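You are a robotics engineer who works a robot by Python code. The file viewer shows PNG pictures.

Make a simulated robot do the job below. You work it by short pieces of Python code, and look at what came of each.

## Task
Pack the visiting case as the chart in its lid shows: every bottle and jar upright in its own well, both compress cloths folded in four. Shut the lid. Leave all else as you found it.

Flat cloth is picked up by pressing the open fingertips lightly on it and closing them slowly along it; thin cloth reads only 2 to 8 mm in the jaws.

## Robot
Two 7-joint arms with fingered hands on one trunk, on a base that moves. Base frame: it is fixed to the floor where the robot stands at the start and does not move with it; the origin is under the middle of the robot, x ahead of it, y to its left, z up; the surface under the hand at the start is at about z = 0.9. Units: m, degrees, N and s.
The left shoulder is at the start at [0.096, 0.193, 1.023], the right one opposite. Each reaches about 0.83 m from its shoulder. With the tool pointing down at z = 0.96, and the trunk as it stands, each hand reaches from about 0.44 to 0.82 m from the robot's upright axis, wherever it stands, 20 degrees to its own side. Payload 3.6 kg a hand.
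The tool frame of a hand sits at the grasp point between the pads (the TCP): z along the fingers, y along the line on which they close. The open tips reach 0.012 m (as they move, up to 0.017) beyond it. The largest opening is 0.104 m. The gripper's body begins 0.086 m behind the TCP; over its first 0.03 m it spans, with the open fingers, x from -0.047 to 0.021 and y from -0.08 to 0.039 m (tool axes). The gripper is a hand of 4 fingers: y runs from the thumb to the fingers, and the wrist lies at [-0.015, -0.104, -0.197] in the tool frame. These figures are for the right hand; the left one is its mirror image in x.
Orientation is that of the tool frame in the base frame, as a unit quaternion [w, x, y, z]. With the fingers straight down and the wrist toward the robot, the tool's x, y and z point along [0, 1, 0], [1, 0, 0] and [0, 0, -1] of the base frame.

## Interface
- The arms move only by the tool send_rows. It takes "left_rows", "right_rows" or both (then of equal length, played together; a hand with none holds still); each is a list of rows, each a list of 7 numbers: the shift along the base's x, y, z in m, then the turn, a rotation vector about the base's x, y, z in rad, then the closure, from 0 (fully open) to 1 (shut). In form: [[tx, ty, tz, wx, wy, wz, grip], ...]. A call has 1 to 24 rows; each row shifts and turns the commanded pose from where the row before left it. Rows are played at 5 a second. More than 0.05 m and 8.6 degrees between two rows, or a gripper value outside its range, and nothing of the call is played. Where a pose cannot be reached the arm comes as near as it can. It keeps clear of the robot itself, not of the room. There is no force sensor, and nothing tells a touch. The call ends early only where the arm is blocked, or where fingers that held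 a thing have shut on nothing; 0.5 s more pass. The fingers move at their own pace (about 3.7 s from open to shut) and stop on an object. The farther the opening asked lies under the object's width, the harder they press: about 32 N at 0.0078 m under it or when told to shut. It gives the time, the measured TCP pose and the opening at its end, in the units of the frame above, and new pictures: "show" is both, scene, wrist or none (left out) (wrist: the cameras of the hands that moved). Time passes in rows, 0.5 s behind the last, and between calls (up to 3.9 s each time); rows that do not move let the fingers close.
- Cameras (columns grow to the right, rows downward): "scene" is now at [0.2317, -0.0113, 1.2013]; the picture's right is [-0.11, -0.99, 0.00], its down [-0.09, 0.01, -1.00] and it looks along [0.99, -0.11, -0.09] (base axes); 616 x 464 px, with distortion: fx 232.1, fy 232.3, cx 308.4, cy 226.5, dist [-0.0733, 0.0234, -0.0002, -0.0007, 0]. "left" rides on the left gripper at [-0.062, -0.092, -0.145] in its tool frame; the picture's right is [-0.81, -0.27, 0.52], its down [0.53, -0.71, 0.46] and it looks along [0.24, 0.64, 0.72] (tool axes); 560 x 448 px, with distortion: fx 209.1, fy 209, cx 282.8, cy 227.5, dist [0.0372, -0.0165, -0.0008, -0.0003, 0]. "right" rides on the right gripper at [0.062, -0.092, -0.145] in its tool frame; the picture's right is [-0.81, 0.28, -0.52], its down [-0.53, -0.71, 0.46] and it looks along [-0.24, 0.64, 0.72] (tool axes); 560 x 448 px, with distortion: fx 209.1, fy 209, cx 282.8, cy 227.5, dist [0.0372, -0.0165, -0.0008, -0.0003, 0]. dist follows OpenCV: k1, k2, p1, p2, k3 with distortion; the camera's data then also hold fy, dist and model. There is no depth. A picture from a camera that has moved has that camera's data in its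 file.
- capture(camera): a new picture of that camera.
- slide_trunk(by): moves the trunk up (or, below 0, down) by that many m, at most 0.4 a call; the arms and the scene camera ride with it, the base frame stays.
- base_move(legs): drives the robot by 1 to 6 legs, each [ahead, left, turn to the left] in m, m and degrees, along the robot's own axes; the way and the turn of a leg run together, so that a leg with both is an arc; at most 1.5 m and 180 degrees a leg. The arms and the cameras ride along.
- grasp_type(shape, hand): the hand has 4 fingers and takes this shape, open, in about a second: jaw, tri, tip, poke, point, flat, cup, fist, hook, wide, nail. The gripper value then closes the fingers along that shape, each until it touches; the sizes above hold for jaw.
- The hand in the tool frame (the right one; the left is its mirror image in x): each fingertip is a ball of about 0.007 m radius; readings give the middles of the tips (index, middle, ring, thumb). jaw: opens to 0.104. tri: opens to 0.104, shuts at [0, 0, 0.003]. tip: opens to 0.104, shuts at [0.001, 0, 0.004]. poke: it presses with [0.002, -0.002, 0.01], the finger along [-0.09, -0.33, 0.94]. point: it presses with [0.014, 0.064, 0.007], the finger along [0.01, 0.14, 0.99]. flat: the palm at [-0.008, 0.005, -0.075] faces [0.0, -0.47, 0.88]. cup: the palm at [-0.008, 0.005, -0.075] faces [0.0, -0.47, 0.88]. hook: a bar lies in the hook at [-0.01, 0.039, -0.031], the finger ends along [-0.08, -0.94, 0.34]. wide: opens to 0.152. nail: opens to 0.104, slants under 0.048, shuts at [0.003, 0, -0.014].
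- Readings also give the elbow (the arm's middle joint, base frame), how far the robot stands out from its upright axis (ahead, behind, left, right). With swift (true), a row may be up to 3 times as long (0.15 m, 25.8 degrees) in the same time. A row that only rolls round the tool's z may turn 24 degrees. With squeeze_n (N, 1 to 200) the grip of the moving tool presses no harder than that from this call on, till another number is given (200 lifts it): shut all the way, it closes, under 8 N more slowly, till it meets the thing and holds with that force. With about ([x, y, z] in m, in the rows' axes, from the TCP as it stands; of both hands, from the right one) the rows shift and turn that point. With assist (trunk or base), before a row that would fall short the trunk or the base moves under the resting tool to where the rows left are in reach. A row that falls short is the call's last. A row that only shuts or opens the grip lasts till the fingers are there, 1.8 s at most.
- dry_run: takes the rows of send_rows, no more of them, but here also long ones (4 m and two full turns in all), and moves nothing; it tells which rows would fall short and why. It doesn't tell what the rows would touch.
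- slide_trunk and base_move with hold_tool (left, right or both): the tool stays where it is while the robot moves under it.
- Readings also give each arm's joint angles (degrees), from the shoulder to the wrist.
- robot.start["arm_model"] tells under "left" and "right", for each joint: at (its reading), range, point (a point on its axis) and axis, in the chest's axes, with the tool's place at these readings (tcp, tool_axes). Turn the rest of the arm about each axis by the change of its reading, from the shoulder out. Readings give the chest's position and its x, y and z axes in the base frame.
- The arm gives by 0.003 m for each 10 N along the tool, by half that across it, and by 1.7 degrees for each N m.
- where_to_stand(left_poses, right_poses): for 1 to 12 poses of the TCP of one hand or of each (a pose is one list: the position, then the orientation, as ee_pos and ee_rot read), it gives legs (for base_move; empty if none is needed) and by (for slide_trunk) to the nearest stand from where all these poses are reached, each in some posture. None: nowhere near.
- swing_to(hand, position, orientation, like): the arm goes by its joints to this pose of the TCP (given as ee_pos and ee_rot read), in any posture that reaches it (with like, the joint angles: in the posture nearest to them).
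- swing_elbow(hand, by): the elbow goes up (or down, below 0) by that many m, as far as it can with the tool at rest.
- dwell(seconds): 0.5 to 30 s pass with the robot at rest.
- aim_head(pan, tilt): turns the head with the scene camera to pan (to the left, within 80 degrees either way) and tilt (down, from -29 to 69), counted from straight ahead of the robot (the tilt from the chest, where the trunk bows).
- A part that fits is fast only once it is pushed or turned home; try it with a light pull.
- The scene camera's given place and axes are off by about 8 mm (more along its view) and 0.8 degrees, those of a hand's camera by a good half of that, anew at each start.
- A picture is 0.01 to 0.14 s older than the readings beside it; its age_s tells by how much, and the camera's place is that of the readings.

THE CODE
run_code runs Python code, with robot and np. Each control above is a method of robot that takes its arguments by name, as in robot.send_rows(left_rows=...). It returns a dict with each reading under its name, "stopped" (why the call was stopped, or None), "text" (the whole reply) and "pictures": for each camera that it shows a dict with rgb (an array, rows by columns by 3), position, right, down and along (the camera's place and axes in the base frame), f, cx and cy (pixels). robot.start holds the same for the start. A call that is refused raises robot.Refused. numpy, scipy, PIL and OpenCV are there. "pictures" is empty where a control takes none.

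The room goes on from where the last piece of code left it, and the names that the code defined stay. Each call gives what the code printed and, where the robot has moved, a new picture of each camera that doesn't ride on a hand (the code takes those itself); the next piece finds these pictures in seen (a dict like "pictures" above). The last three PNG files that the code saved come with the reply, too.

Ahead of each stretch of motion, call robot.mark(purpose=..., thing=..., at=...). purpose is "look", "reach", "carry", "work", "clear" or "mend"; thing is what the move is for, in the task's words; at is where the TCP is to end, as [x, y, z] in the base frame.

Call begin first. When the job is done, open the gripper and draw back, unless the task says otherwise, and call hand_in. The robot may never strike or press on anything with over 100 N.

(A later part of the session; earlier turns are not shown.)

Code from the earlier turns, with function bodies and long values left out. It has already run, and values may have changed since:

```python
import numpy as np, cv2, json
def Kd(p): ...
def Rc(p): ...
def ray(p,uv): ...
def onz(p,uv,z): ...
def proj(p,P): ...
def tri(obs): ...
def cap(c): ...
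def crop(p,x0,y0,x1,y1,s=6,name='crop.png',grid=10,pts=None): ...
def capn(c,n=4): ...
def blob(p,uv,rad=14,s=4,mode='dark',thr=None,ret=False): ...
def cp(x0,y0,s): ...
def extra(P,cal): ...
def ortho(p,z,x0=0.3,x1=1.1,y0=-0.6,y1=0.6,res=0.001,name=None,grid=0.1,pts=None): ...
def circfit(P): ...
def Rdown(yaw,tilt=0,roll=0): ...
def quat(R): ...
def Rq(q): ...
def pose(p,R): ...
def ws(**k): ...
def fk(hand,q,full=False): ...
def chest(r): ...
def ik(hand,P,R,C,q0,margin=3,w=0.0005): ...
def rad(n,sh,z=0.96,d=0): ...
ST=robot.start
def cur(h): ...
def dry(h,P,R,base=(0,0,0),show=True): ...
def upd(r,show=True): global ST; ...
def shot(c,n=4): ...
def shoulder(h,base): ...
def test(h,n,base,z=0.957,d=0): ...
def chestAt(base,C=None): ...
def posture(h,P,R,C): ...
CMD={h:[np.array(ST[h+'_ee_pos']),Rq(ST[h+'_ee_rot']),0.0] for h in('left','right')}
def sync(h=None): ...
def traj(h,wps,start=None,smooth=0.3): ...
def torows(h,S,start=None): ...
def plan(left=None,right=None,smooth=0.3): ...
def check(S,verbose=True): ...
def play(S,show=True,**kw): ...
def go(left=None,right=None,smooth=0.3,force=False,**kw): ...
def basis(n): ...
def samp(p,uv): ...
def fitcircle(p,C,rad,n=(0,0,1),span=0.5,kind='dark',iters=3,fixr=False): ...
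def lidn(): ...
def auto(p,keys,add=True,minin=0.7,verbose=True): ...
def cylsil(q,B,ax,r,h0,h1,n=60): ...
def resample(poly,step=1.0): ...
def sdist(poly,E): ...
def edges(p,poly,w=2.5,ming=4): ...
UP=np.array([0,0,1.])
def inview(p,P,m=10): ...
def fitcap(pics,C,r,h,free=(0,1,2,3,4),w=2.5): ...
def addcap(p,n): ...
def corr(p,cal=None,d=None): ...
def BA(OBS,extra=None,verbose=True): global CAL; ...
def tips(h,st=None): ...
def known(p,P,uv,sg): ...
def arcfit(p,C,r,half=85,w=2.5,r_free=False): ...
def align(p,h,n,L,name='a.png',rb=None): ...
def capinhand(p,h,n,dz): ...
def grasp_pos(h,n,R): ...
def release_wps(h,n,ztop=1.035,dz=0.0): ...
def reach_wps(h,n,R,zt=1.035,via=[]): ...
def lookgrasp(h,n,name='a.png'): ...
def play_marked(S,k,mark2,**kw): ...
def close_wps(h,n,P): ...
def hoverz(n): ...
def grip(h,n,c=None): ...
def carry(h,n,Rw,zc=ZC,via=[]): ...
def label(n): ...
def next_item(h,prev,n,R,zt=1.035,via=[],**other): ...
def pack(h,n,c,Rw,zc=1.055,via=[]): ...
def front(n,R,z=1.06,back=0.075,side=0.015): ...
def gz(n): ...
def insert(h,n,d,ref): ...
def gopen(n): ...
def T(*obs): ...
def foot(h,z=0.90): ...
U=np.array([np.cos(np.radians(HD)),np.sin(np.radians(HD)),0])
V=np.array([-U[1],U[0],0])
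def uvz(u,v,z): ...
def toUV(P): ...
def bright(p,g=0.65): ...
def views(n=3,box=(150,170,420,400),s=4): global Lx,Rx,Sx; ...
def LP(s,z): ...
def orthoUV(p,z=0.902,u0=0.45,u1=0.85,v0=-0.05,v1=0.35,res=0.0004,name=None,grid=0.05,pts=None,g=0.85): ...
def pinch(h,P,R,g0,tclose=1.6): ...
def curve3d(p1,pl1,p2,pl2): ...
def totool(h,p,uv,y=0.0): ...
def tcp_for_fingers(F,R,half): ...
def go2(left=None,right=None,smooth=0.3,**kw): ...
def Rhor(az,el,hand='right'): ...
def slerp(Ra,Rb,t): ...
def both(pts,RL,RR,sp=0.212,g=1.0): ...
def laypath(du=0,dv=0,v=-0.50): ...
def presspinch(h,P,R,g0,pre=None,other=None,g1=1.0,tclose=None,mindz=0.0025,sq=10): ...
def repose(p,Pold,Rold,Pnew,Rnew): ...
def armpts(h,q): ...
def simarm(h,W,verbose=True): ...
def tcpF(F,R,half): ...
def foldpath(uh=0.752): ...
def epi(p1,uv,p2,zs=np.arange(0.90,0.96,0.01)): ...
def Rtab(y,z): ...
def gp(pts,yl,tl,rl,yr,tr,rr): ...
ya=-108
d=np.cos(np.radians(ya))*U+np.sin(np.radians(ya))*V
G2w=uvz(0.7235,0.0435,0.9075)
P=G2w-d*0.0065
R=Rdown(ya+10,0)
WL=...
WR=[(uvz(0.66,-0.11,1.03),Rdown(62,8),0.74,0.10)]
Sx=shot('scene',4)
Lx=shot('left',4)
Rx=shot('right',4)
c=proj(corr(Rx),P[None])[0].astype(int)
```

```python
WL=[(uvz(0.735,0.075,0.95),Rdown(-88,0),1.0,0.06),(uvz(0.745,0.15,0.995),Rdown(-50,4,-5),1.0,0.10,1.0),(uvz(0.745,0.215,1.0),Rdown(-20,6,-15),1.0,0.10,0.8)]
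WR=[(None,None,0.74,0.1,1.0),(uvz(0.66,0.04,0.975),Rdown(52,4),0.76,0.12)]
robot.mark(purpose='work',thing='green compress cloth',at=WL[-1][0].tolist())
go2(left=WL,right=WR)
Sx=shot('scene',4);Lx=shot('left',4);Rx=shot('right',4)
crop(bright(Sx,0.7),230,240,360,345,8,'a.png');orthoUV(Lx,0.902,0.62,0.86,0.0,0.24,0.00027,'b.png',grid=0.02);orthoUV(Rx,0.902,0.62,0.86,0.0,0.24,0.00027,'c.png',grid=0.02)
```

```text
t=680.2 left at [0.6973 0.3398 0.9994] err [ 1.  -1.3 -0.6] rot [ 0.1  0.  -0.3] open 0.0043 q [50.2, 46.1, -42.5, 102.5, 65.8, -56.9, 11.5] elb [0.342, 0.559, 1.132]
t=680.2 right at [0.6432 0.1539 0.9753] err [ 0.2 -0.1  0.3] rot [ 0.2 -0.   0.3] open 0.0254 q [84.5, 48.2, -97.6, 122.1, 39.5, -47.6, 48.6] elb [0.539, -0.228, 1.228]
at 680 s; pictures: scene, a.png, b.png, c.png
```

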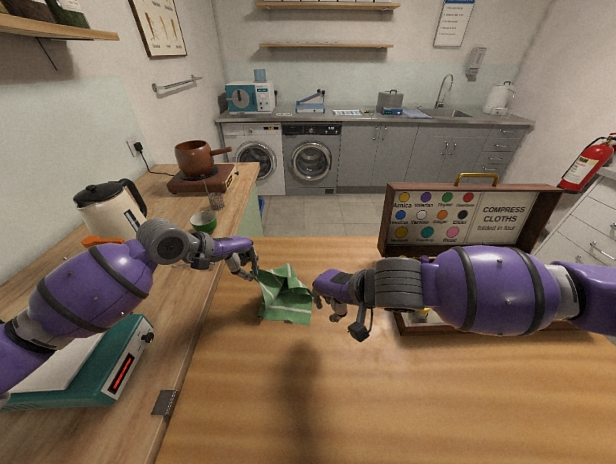

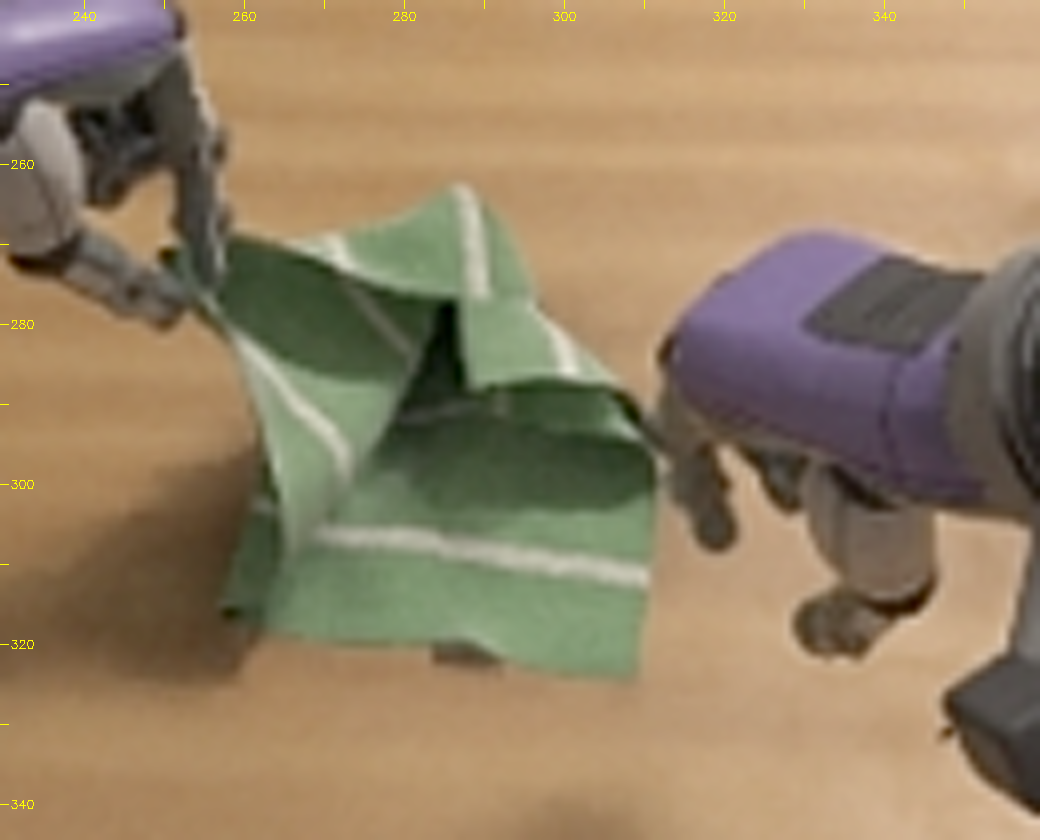

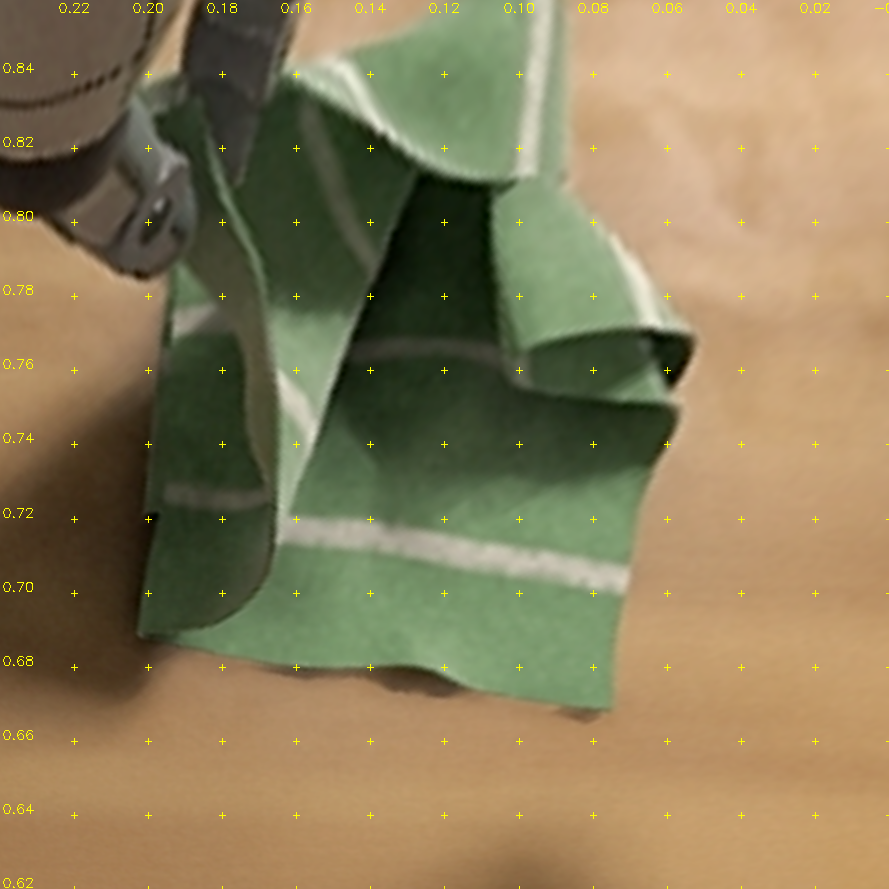

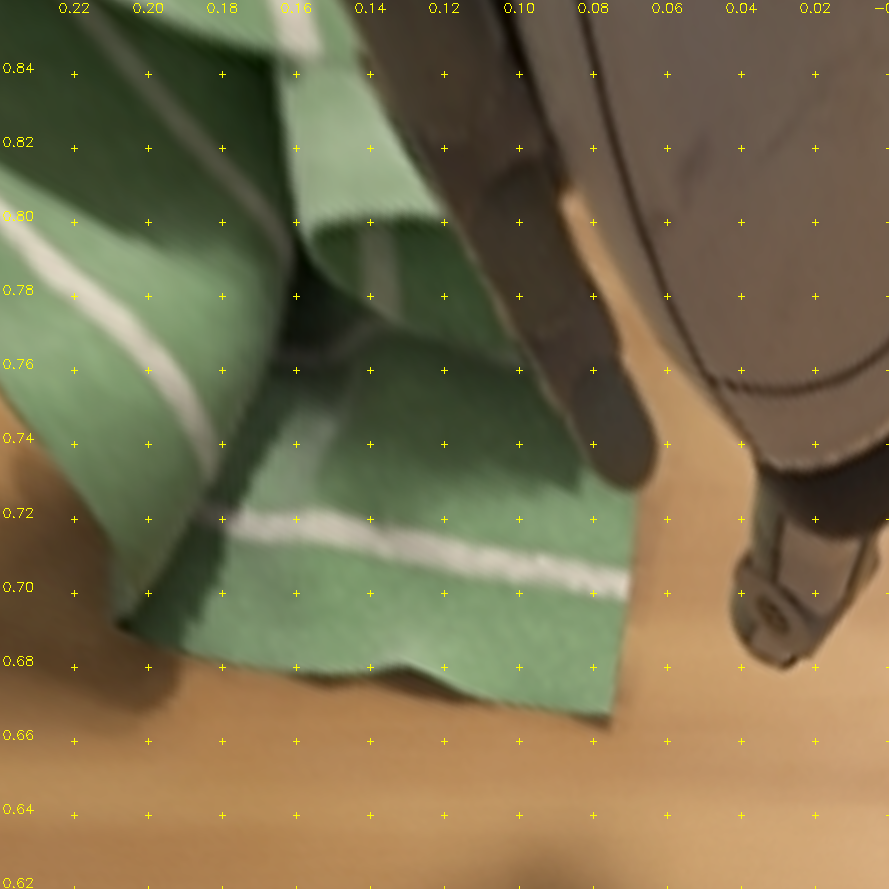

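```python
ya=34; d=np.cos(np.radians(ya))*U+np.sin(np.radians(ya))*V
H2=uvz(0.6675,0.0755,0.9075);P=H2+d*0.010;R=Rdown(ya+10,0.3)
robot.mark(purpose='reach',thing='green compress cloth',at=P.tolist())
go2(right=[(P+UP*0.024,R,0.745,0.10),(P,R,0.745,0.035),(None,None,0.745,0.1,0.2)])
print('press',cur('right')[0][2]-P[2],toUV(tips('right')[[0,3]]).round(4).tolist())
Lx=shot('left',4);Rx=shot('right',4)
c=proj(corr(Lx),P[None])[0].astype(int);crop(bright(Lx,0.7),c[0]-45,c[1]-45,c[0]+45,c[1]+45,10,'b.png');crop(bright(Rx,0.7),220,200,330,310,9,'c.png')
```

```text
t=682.5 right at [0.6514 0.198  0.9118] err [-0.   0.8  4.3] rot [ 0.6  0.  -0. ] open 0.0279 q [77.2, 34.8, -97.7, 109.8, 31.3, -53.4, 59.6] elb [0.557, -0.166, 1.183]
press 0.0043000000000000815 [[0.6923, 0.0932, 0.9077], [0.6581, 0.0705, 0.9087]]
at 682 s; pictures: scene, b.png, c.png
```

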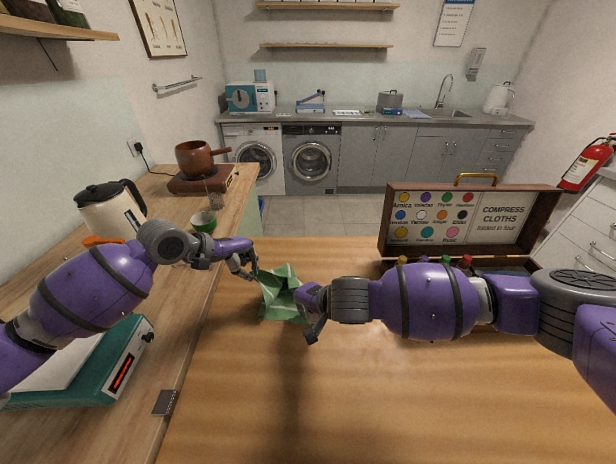

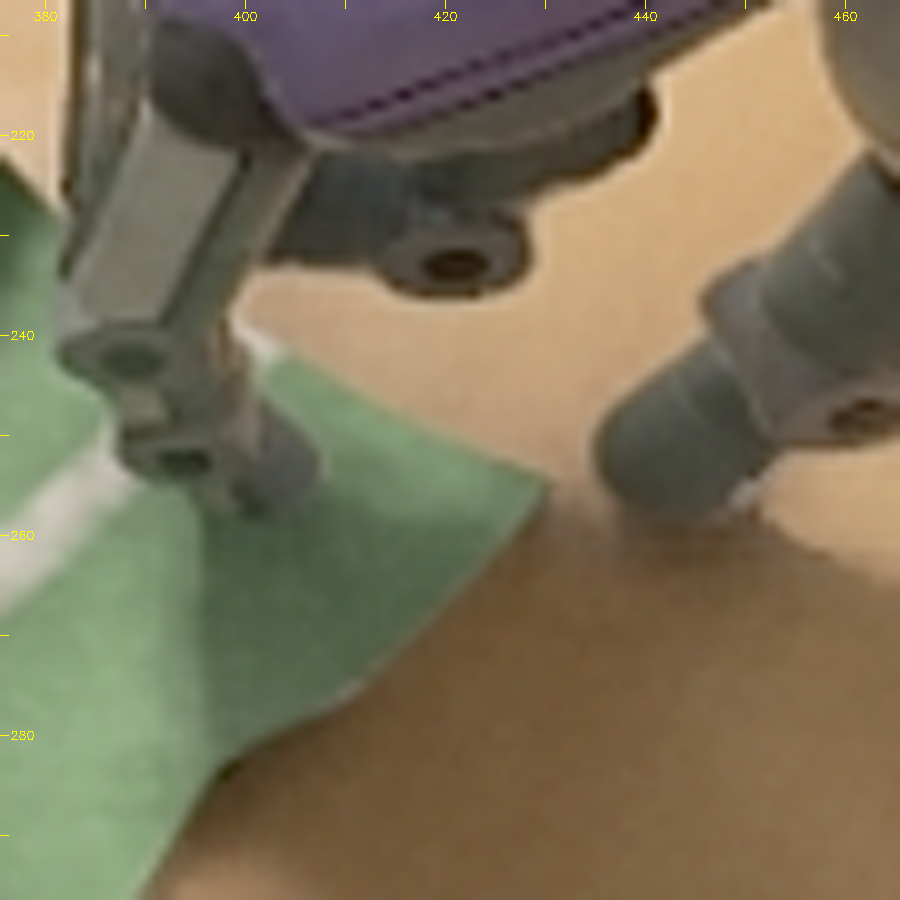

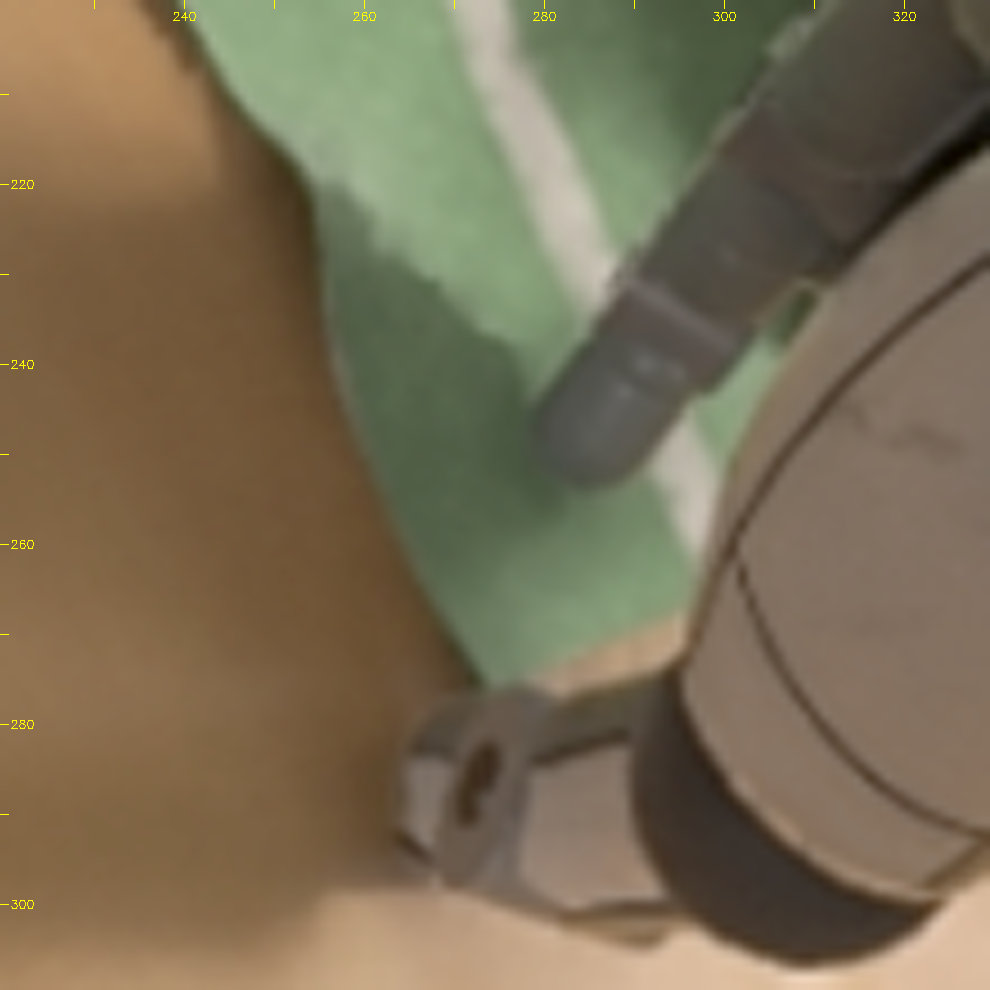

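```python
R=Rdown(ya+10,3)
go2(right=[(P,R,0.745,0.1,0.3),(P+d*0.003,R,1.0,0.1,1.2),(None,None,1.0,0.1,0.4)],squeeze_n=10)
print(np.array(ST['right_fingertips'])[[0,3]],toUV(tips('right')[[0,3]]).round(4).tolist())
Lx=shot('left',4);Rx=shot('right',4)
c=proj(corr(Lx),P[None])[0].astype(int);crop(bright(Lx,0.7),c[0]-45,c[1]-45,c[0]+45,c[1]+45,10,'b.png');crop(bright(Rx,0.7),220,200,330,310,9,'c.png')
```

```text
t=685.3 right at [0.6531 0.1989 0.9103] err [-0.5 -0.4  2.8] rot [ 0.2 -0.1 -0. ] open 0.0107 q [75.5, 35.6, -97.2, 110.4, 26.8, -52.4, 61.0] elb [0.552, -0.17, 1.177]
[[ 0.0022  0.0052  0.0009]
 [ 0.0012 -0.0056  0.0009]] [[0.6808, 0.0872, 0.9097], [0.6724, 0.0804, 0.9091]]
at 685 s; pictures: scene, b.png, c.png
```

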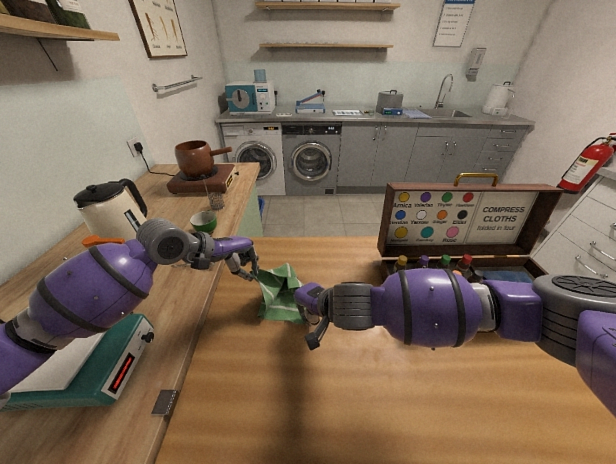

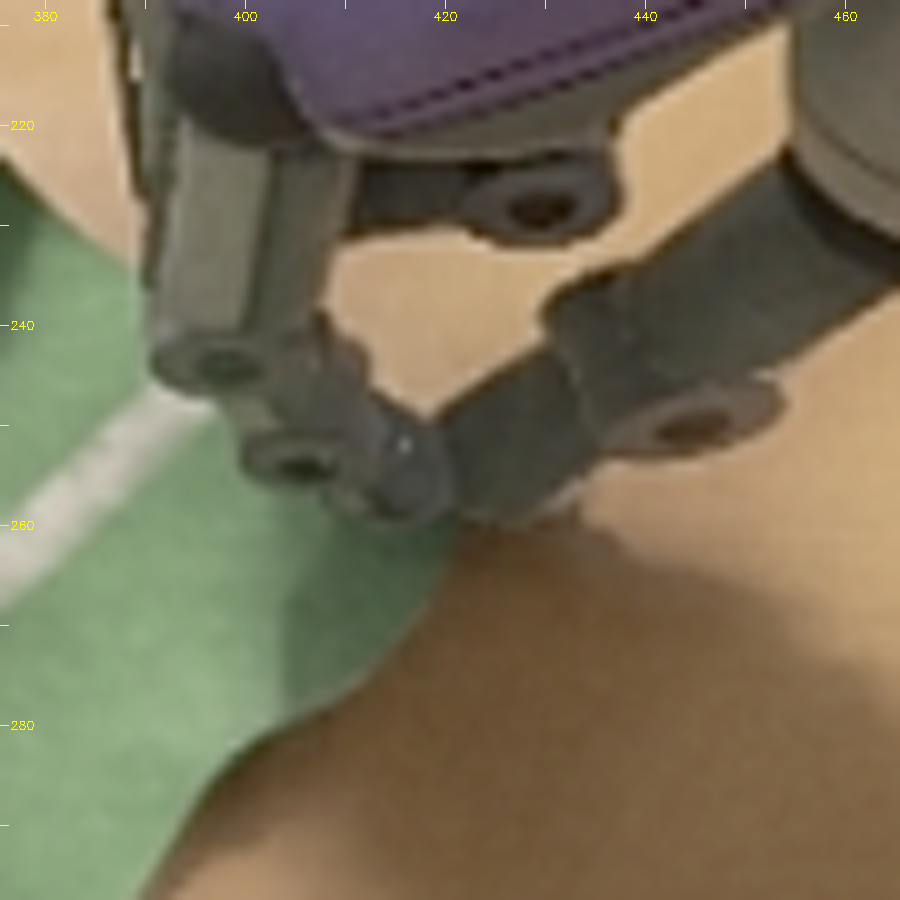

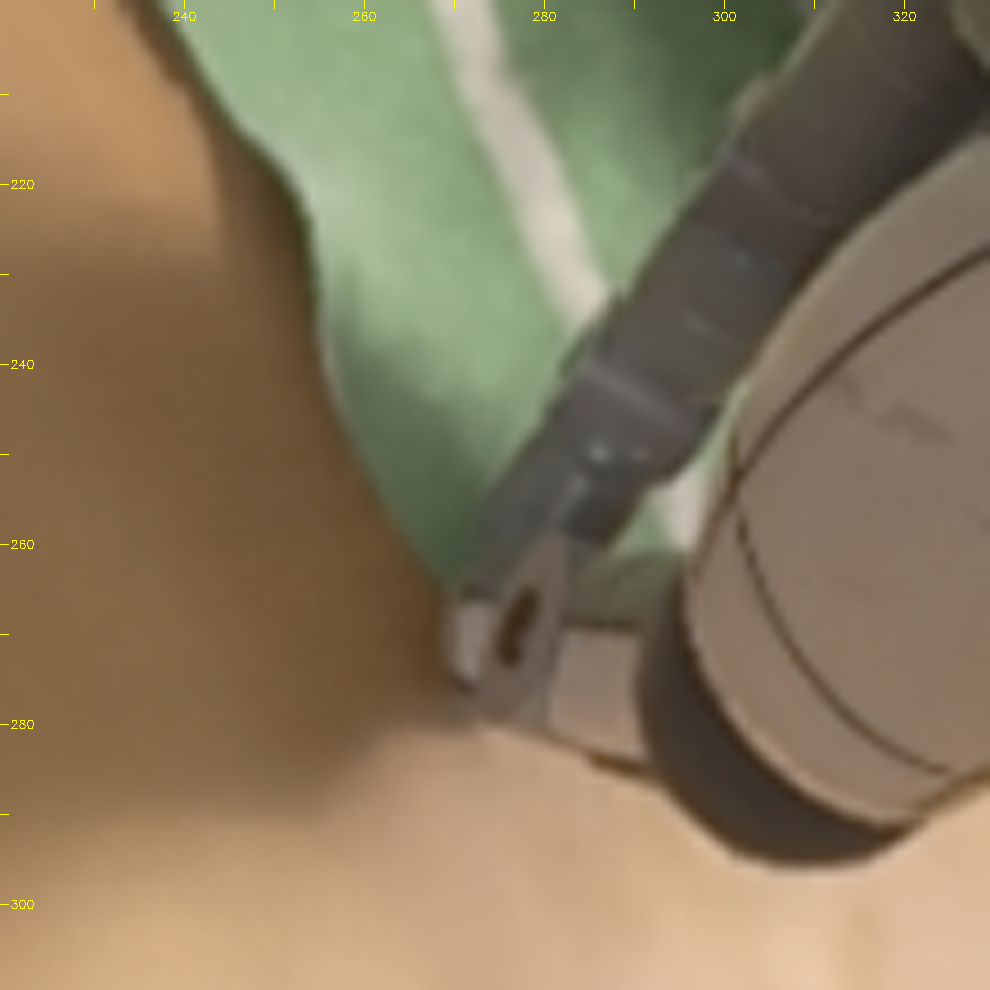

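```python
ya=37; d=np.cos(np.radians(ya))*U+np.sin(np.radians(ya))*V
P=H2+d*0.0245;R=Rdown(ya+10,0.2)
robot.mark(purpose='mend',thing='green compress cloth',at=P.tolist())
go2(right=[(CMD['right'][0]+UP*0.012,None,0.95,0.05),(P+UP*0.014,R,0.75,0.05,0.9),(P,R,0.75,0.035),(None,None,0.75,0.1,0.2)])
print('press',cur('right')[0][2]-P[2],toUV(tips('right')[[0,3]]).round(4).tolist())
Lx=shot('left',4);Rx=shot('right',4)
c=proj(corr(Lx),P[None])[0].astype(int);crop(bright(Lx,0.7),c[0]-45,c[1]-45,c[0]+45,c[1]+45,10,'b.png');crop(bright(Rx,0.7),220,200,330,320,8,'c.png')
```

```text
t=688.0 right at [0.6617 0.2087 0.9121] err [0.7 0.5 4.6] rot [ 0.5 -0.2  0.1] open 0.0268 q [79.1, 32.9, -98.8, 106.1, 34.6, -49.9, 55.4] elb [0.563, -0.155, 1.189]
press 0.0046000000000000485 [[0.7022, 0.1019, 0.91], [0.6713, 0.0777, 0.9091]]
at 688 s; pictures: scene, b.png, c.png
```

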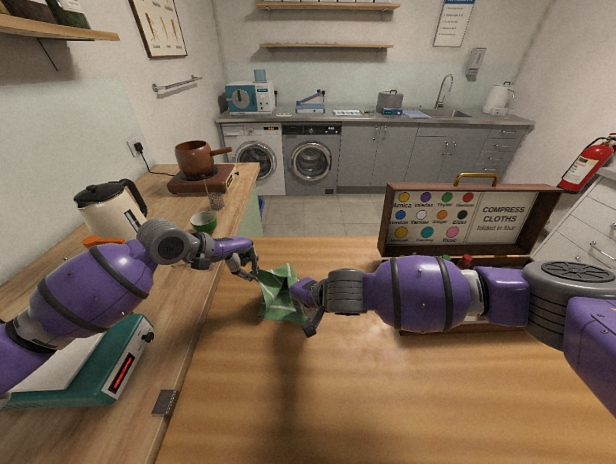

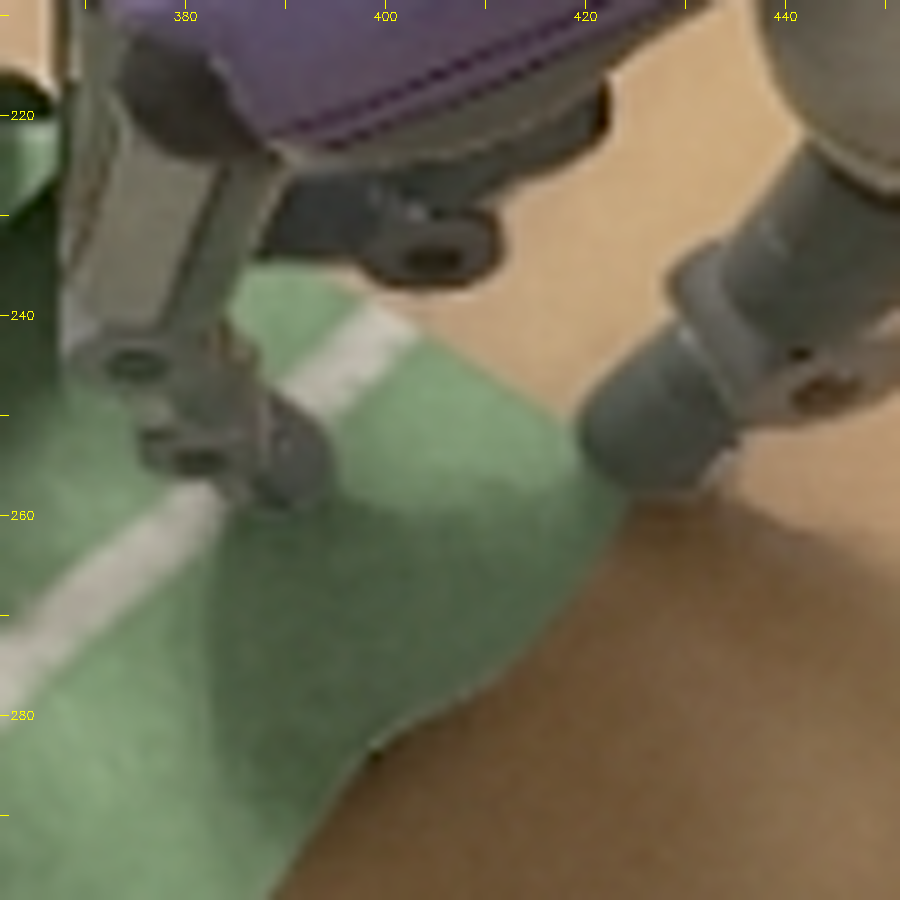

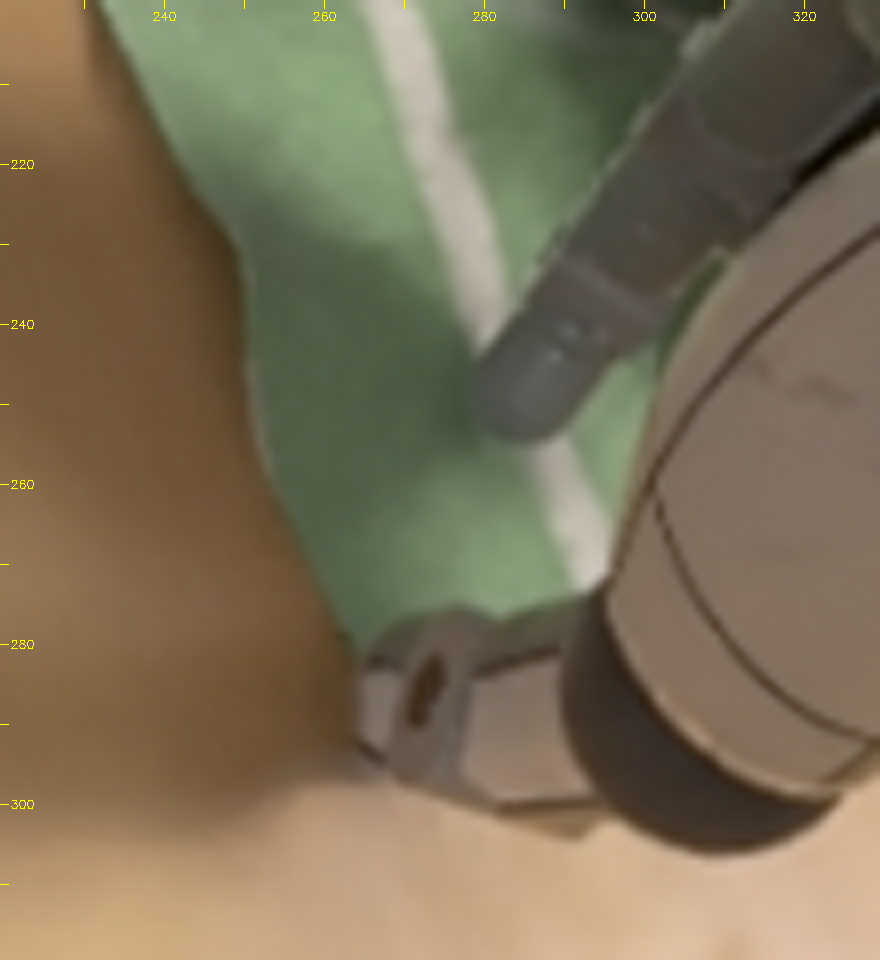

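```python
go2(right=[(P+d*0.002,R,1.0,0.1,1.3),(None,None,1.0,0.1,0.4)],squeeze_n=10)
print(np.array(ST['right_fingertips'])[[0,3]],toUV(tips('right')[[0,3]]).round(4).tolist())
Lx=shot('left',4);Rx=shot('right',4)
c=proj(corr(Lx),P[None])[0].astype(int);crop(bright(Lx,0.7),c[0]-45,c[1]-45,c[0]+45,c[1]+45,10,'b.png');crop(bright(Rx,0.7),220,200,330,320,8,'c.png')
```

```text
t=690.9 right at [0.6623 0.2097 0.911 ] err [-0.   0.1  3.5] rot [ 0.4 -0.1  0.1] open 0.0047 q [79.1, 32.6, -98.8, 105.7, 35.0, -49.9, 55.2] elb [0.563, -0.153, 1.189]
[[ 0.0017  0.0036  0.0024]
 [ 0.0002 -0.0062  0.0021]] [[0.6905, 0.0951, 0.9086], [0.6836, 0.0879, 0.9088]]
at 691 s; pictures: scene, b.png, c.png
```

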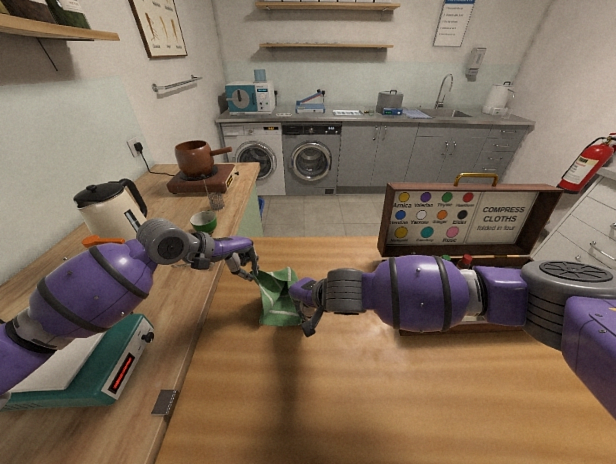

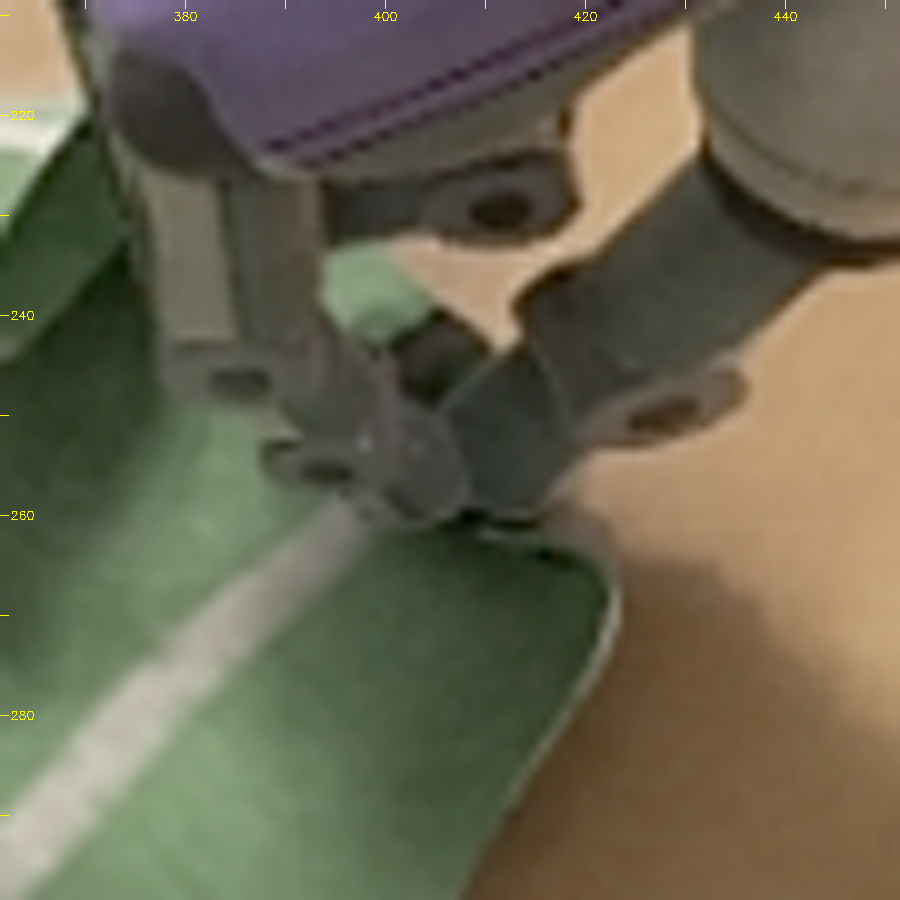

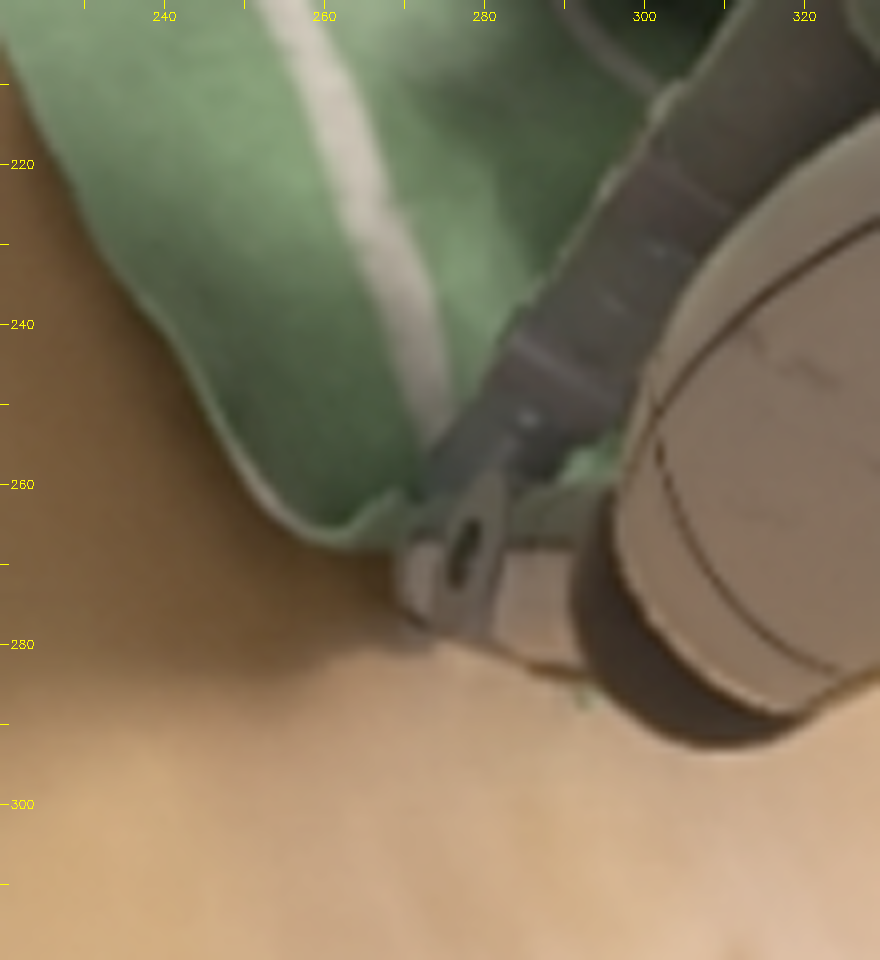

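```python
go2(right=[(P+UP*0.03,R,1.0,0.04),(None,None,1.0,0.1,0.2)])
print(np.array(ST['right_fingertips'])[[0,3]])
Sx=shot('scene',4);Lx=shot('left',4);Rx=shot('right',4)
c=proj(corr(Lx),P[None])[0].astype(int);crop(bright(Lx,0.7),c[0]-50,c[1]-55,c[0]+50,c[1]+45,10,'b.png');crop(bright(Rx,0.7),220,210,330,330,8,'c.png')
```

```text
STOPPED stopped in row 7 (right hand): the held thing left the tool; the commanded pose is now the measured one
t=692.6 right at [0.6609 0.2072 0.9375] err [0. 0. 0.] rot [0. 0. 0.] open 0.0 q [81.6, 34.0, -97.4, 109.2, 38.1, -52.9, 54.5] elb [0.566, -0.16, 1.202]
[[ 0.0023  0.0019  0.0032]
 [-0.0012 -0.0072  0.0018]]
at 694 s; pictures: scene, b.png, c.png
```

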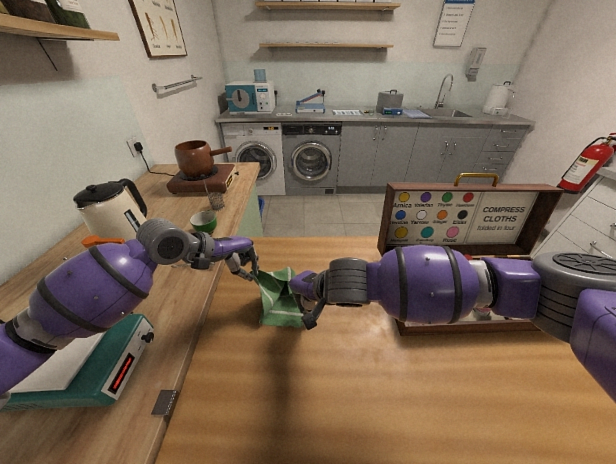

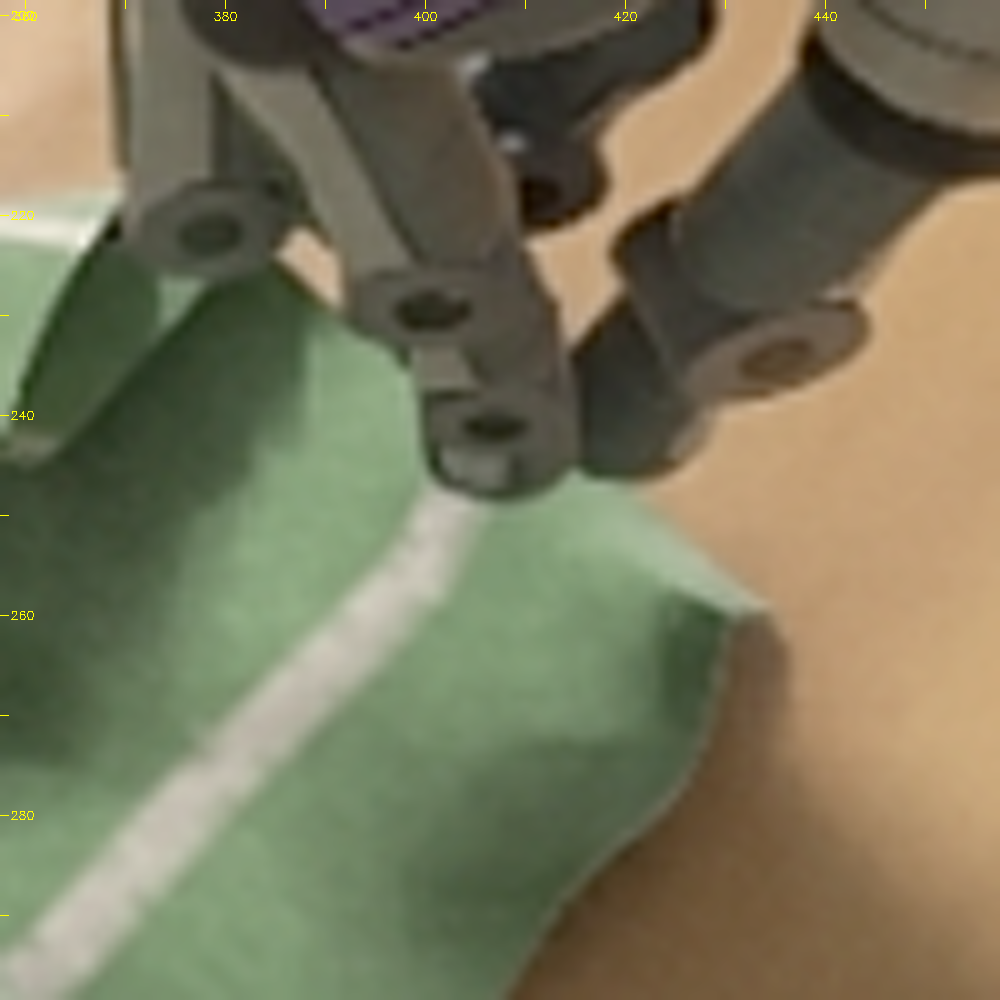

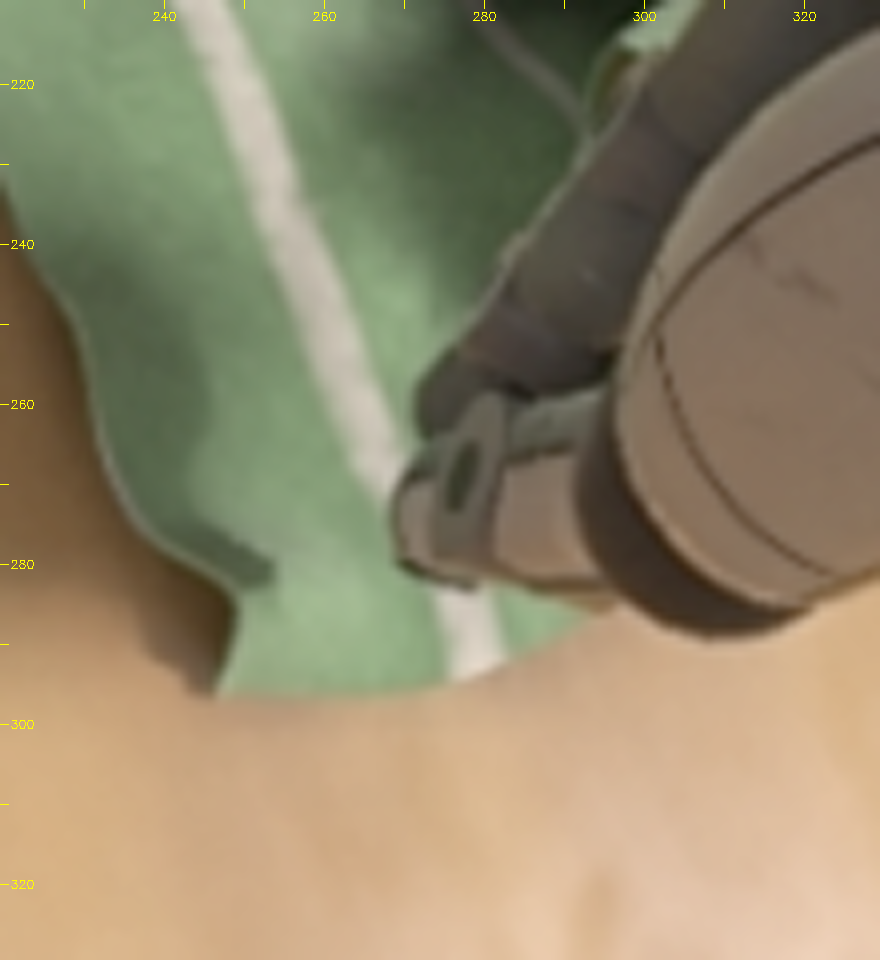

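```python
print('tip',toUV(T((Lx,(434.5,259.3)),(Rx,(246.5,296)))).round(4))
c3=curve3d(Lx,[(432,259.8),(430.3,261),(429.7,265),(429,270),(427.5,274.5),(425.5,278),(420,283),(413,289),(408,298)],Rx,[(246.5,296),(248.8,291),(249.3,286),(247,282.5),(241,279),(235,273),(231.5,263),(229,250),(223,241),(219,230)])
print(toUV(np.array(c3)).round(4))
orthoUV(Rx,0.902,0.62,0.76,0.04,0.18,0.00015,'c.png',grid=0.01);orthoUV(Lx,0.902,0.62,0.76,0.04,0.18,0.00015,'b.png',grid=0.01)
```

```text
[0.6389 0.1926 0.9011] [[0.8, 1.1], [1.5, -0.1]]
tip [0.6626 0.0787 0.9011]
[0.6642 0.0854 0.9092] 1.0
[0.6655 0.0856 0.9062] 0.4
[0.6641 0.0906 0.906 ] 0.1
[0.6626 0.0951 0.9031] 0.0
[0.6617 0.1002 0.9014] 0.1
[0.6617 0.1046 0.9001] 0.0
[0.6637 0.1121 0.8979] 0.0
[0.666  0.1236 0.8997] 0.0
[0.6656 0.1356 0.8988] 0.0
[[0.6642 0.0854 0.9092]
 [0.6655 0.0856 0.9062]
 [0.6641 0.0906 0.906 ]
 [0.6626 0.0951 0.9031]
 [0.6617 0.1002 0.9014]
 [0.6617 0.1046 0.9001]
 [0.6637 0.1121 0.8979]
 [0.666  0.1236 0.8997]
 [0.6656 0.1356 0.8988]]
at 694 s; pictures: c.png, b.png
```

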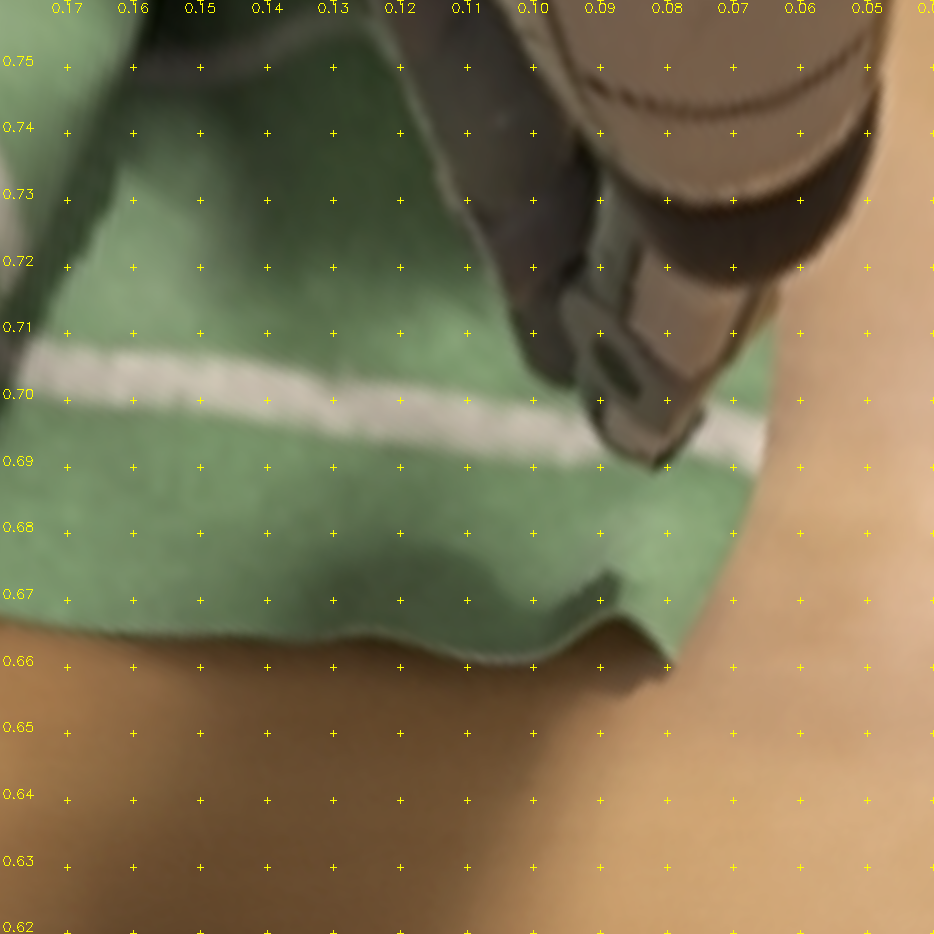

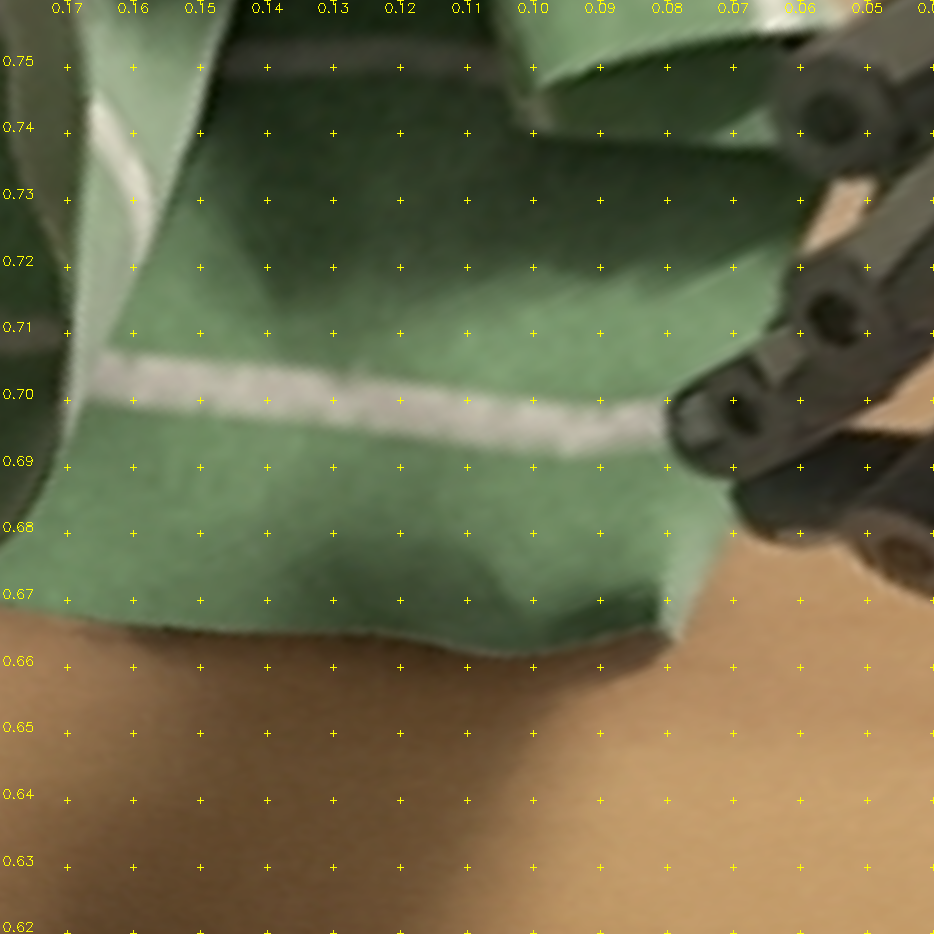

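```python
ya=8; d=np.cos(np.radians(ya))*U+np.sin(np.radians(ya))*V
E=uvz(0.665,0.0855,0.908);P=E+d*0.007;R=Rdown(ya+10,0.3)
CMD['right'][2]=1.0
robot.mark(purpose='mend',thing='green compress cloth',at=P.tolist())
go2(right=[(P+UP*0.026,R,0.745,0.05,1.1),(P,R,0.745,0.035),(None,None,0.745,0.1,0.2)])
print('press',cur('right')[0][2]-P[2],toUV(tips('right')[[0,3]]).round(4).tolist())
Lx=shot('left',6);Rx=shot('right',6)
c=proj(corr(Lx),P[None])[0].astype(int);crop(bright(Lx,0.7),c[0]-45,c[1]-45,c[0]+45,c[1]+45,10,'b.png');crop(bright(Rx,0.7),230,215,330,315,9,'c.png')
```

```text
t=697.0 right at [0.6479 0.2026 0.9122] err [1.2 0.8 4.2] rot [ 0.5 -0.3 -0.1] open 0.0281 q [72.2, 27.9, -93.9, 111.0, 21.9, -77.2, 84.5] elb [0.555, -0.131, 1.155]
press 0.0041999999999999815 [[0.6934, 0.0907, 0.9087], [0.6519, 0.0836, 0.9089]]
at 697 s; pictures: scene, b.png, c.png
```

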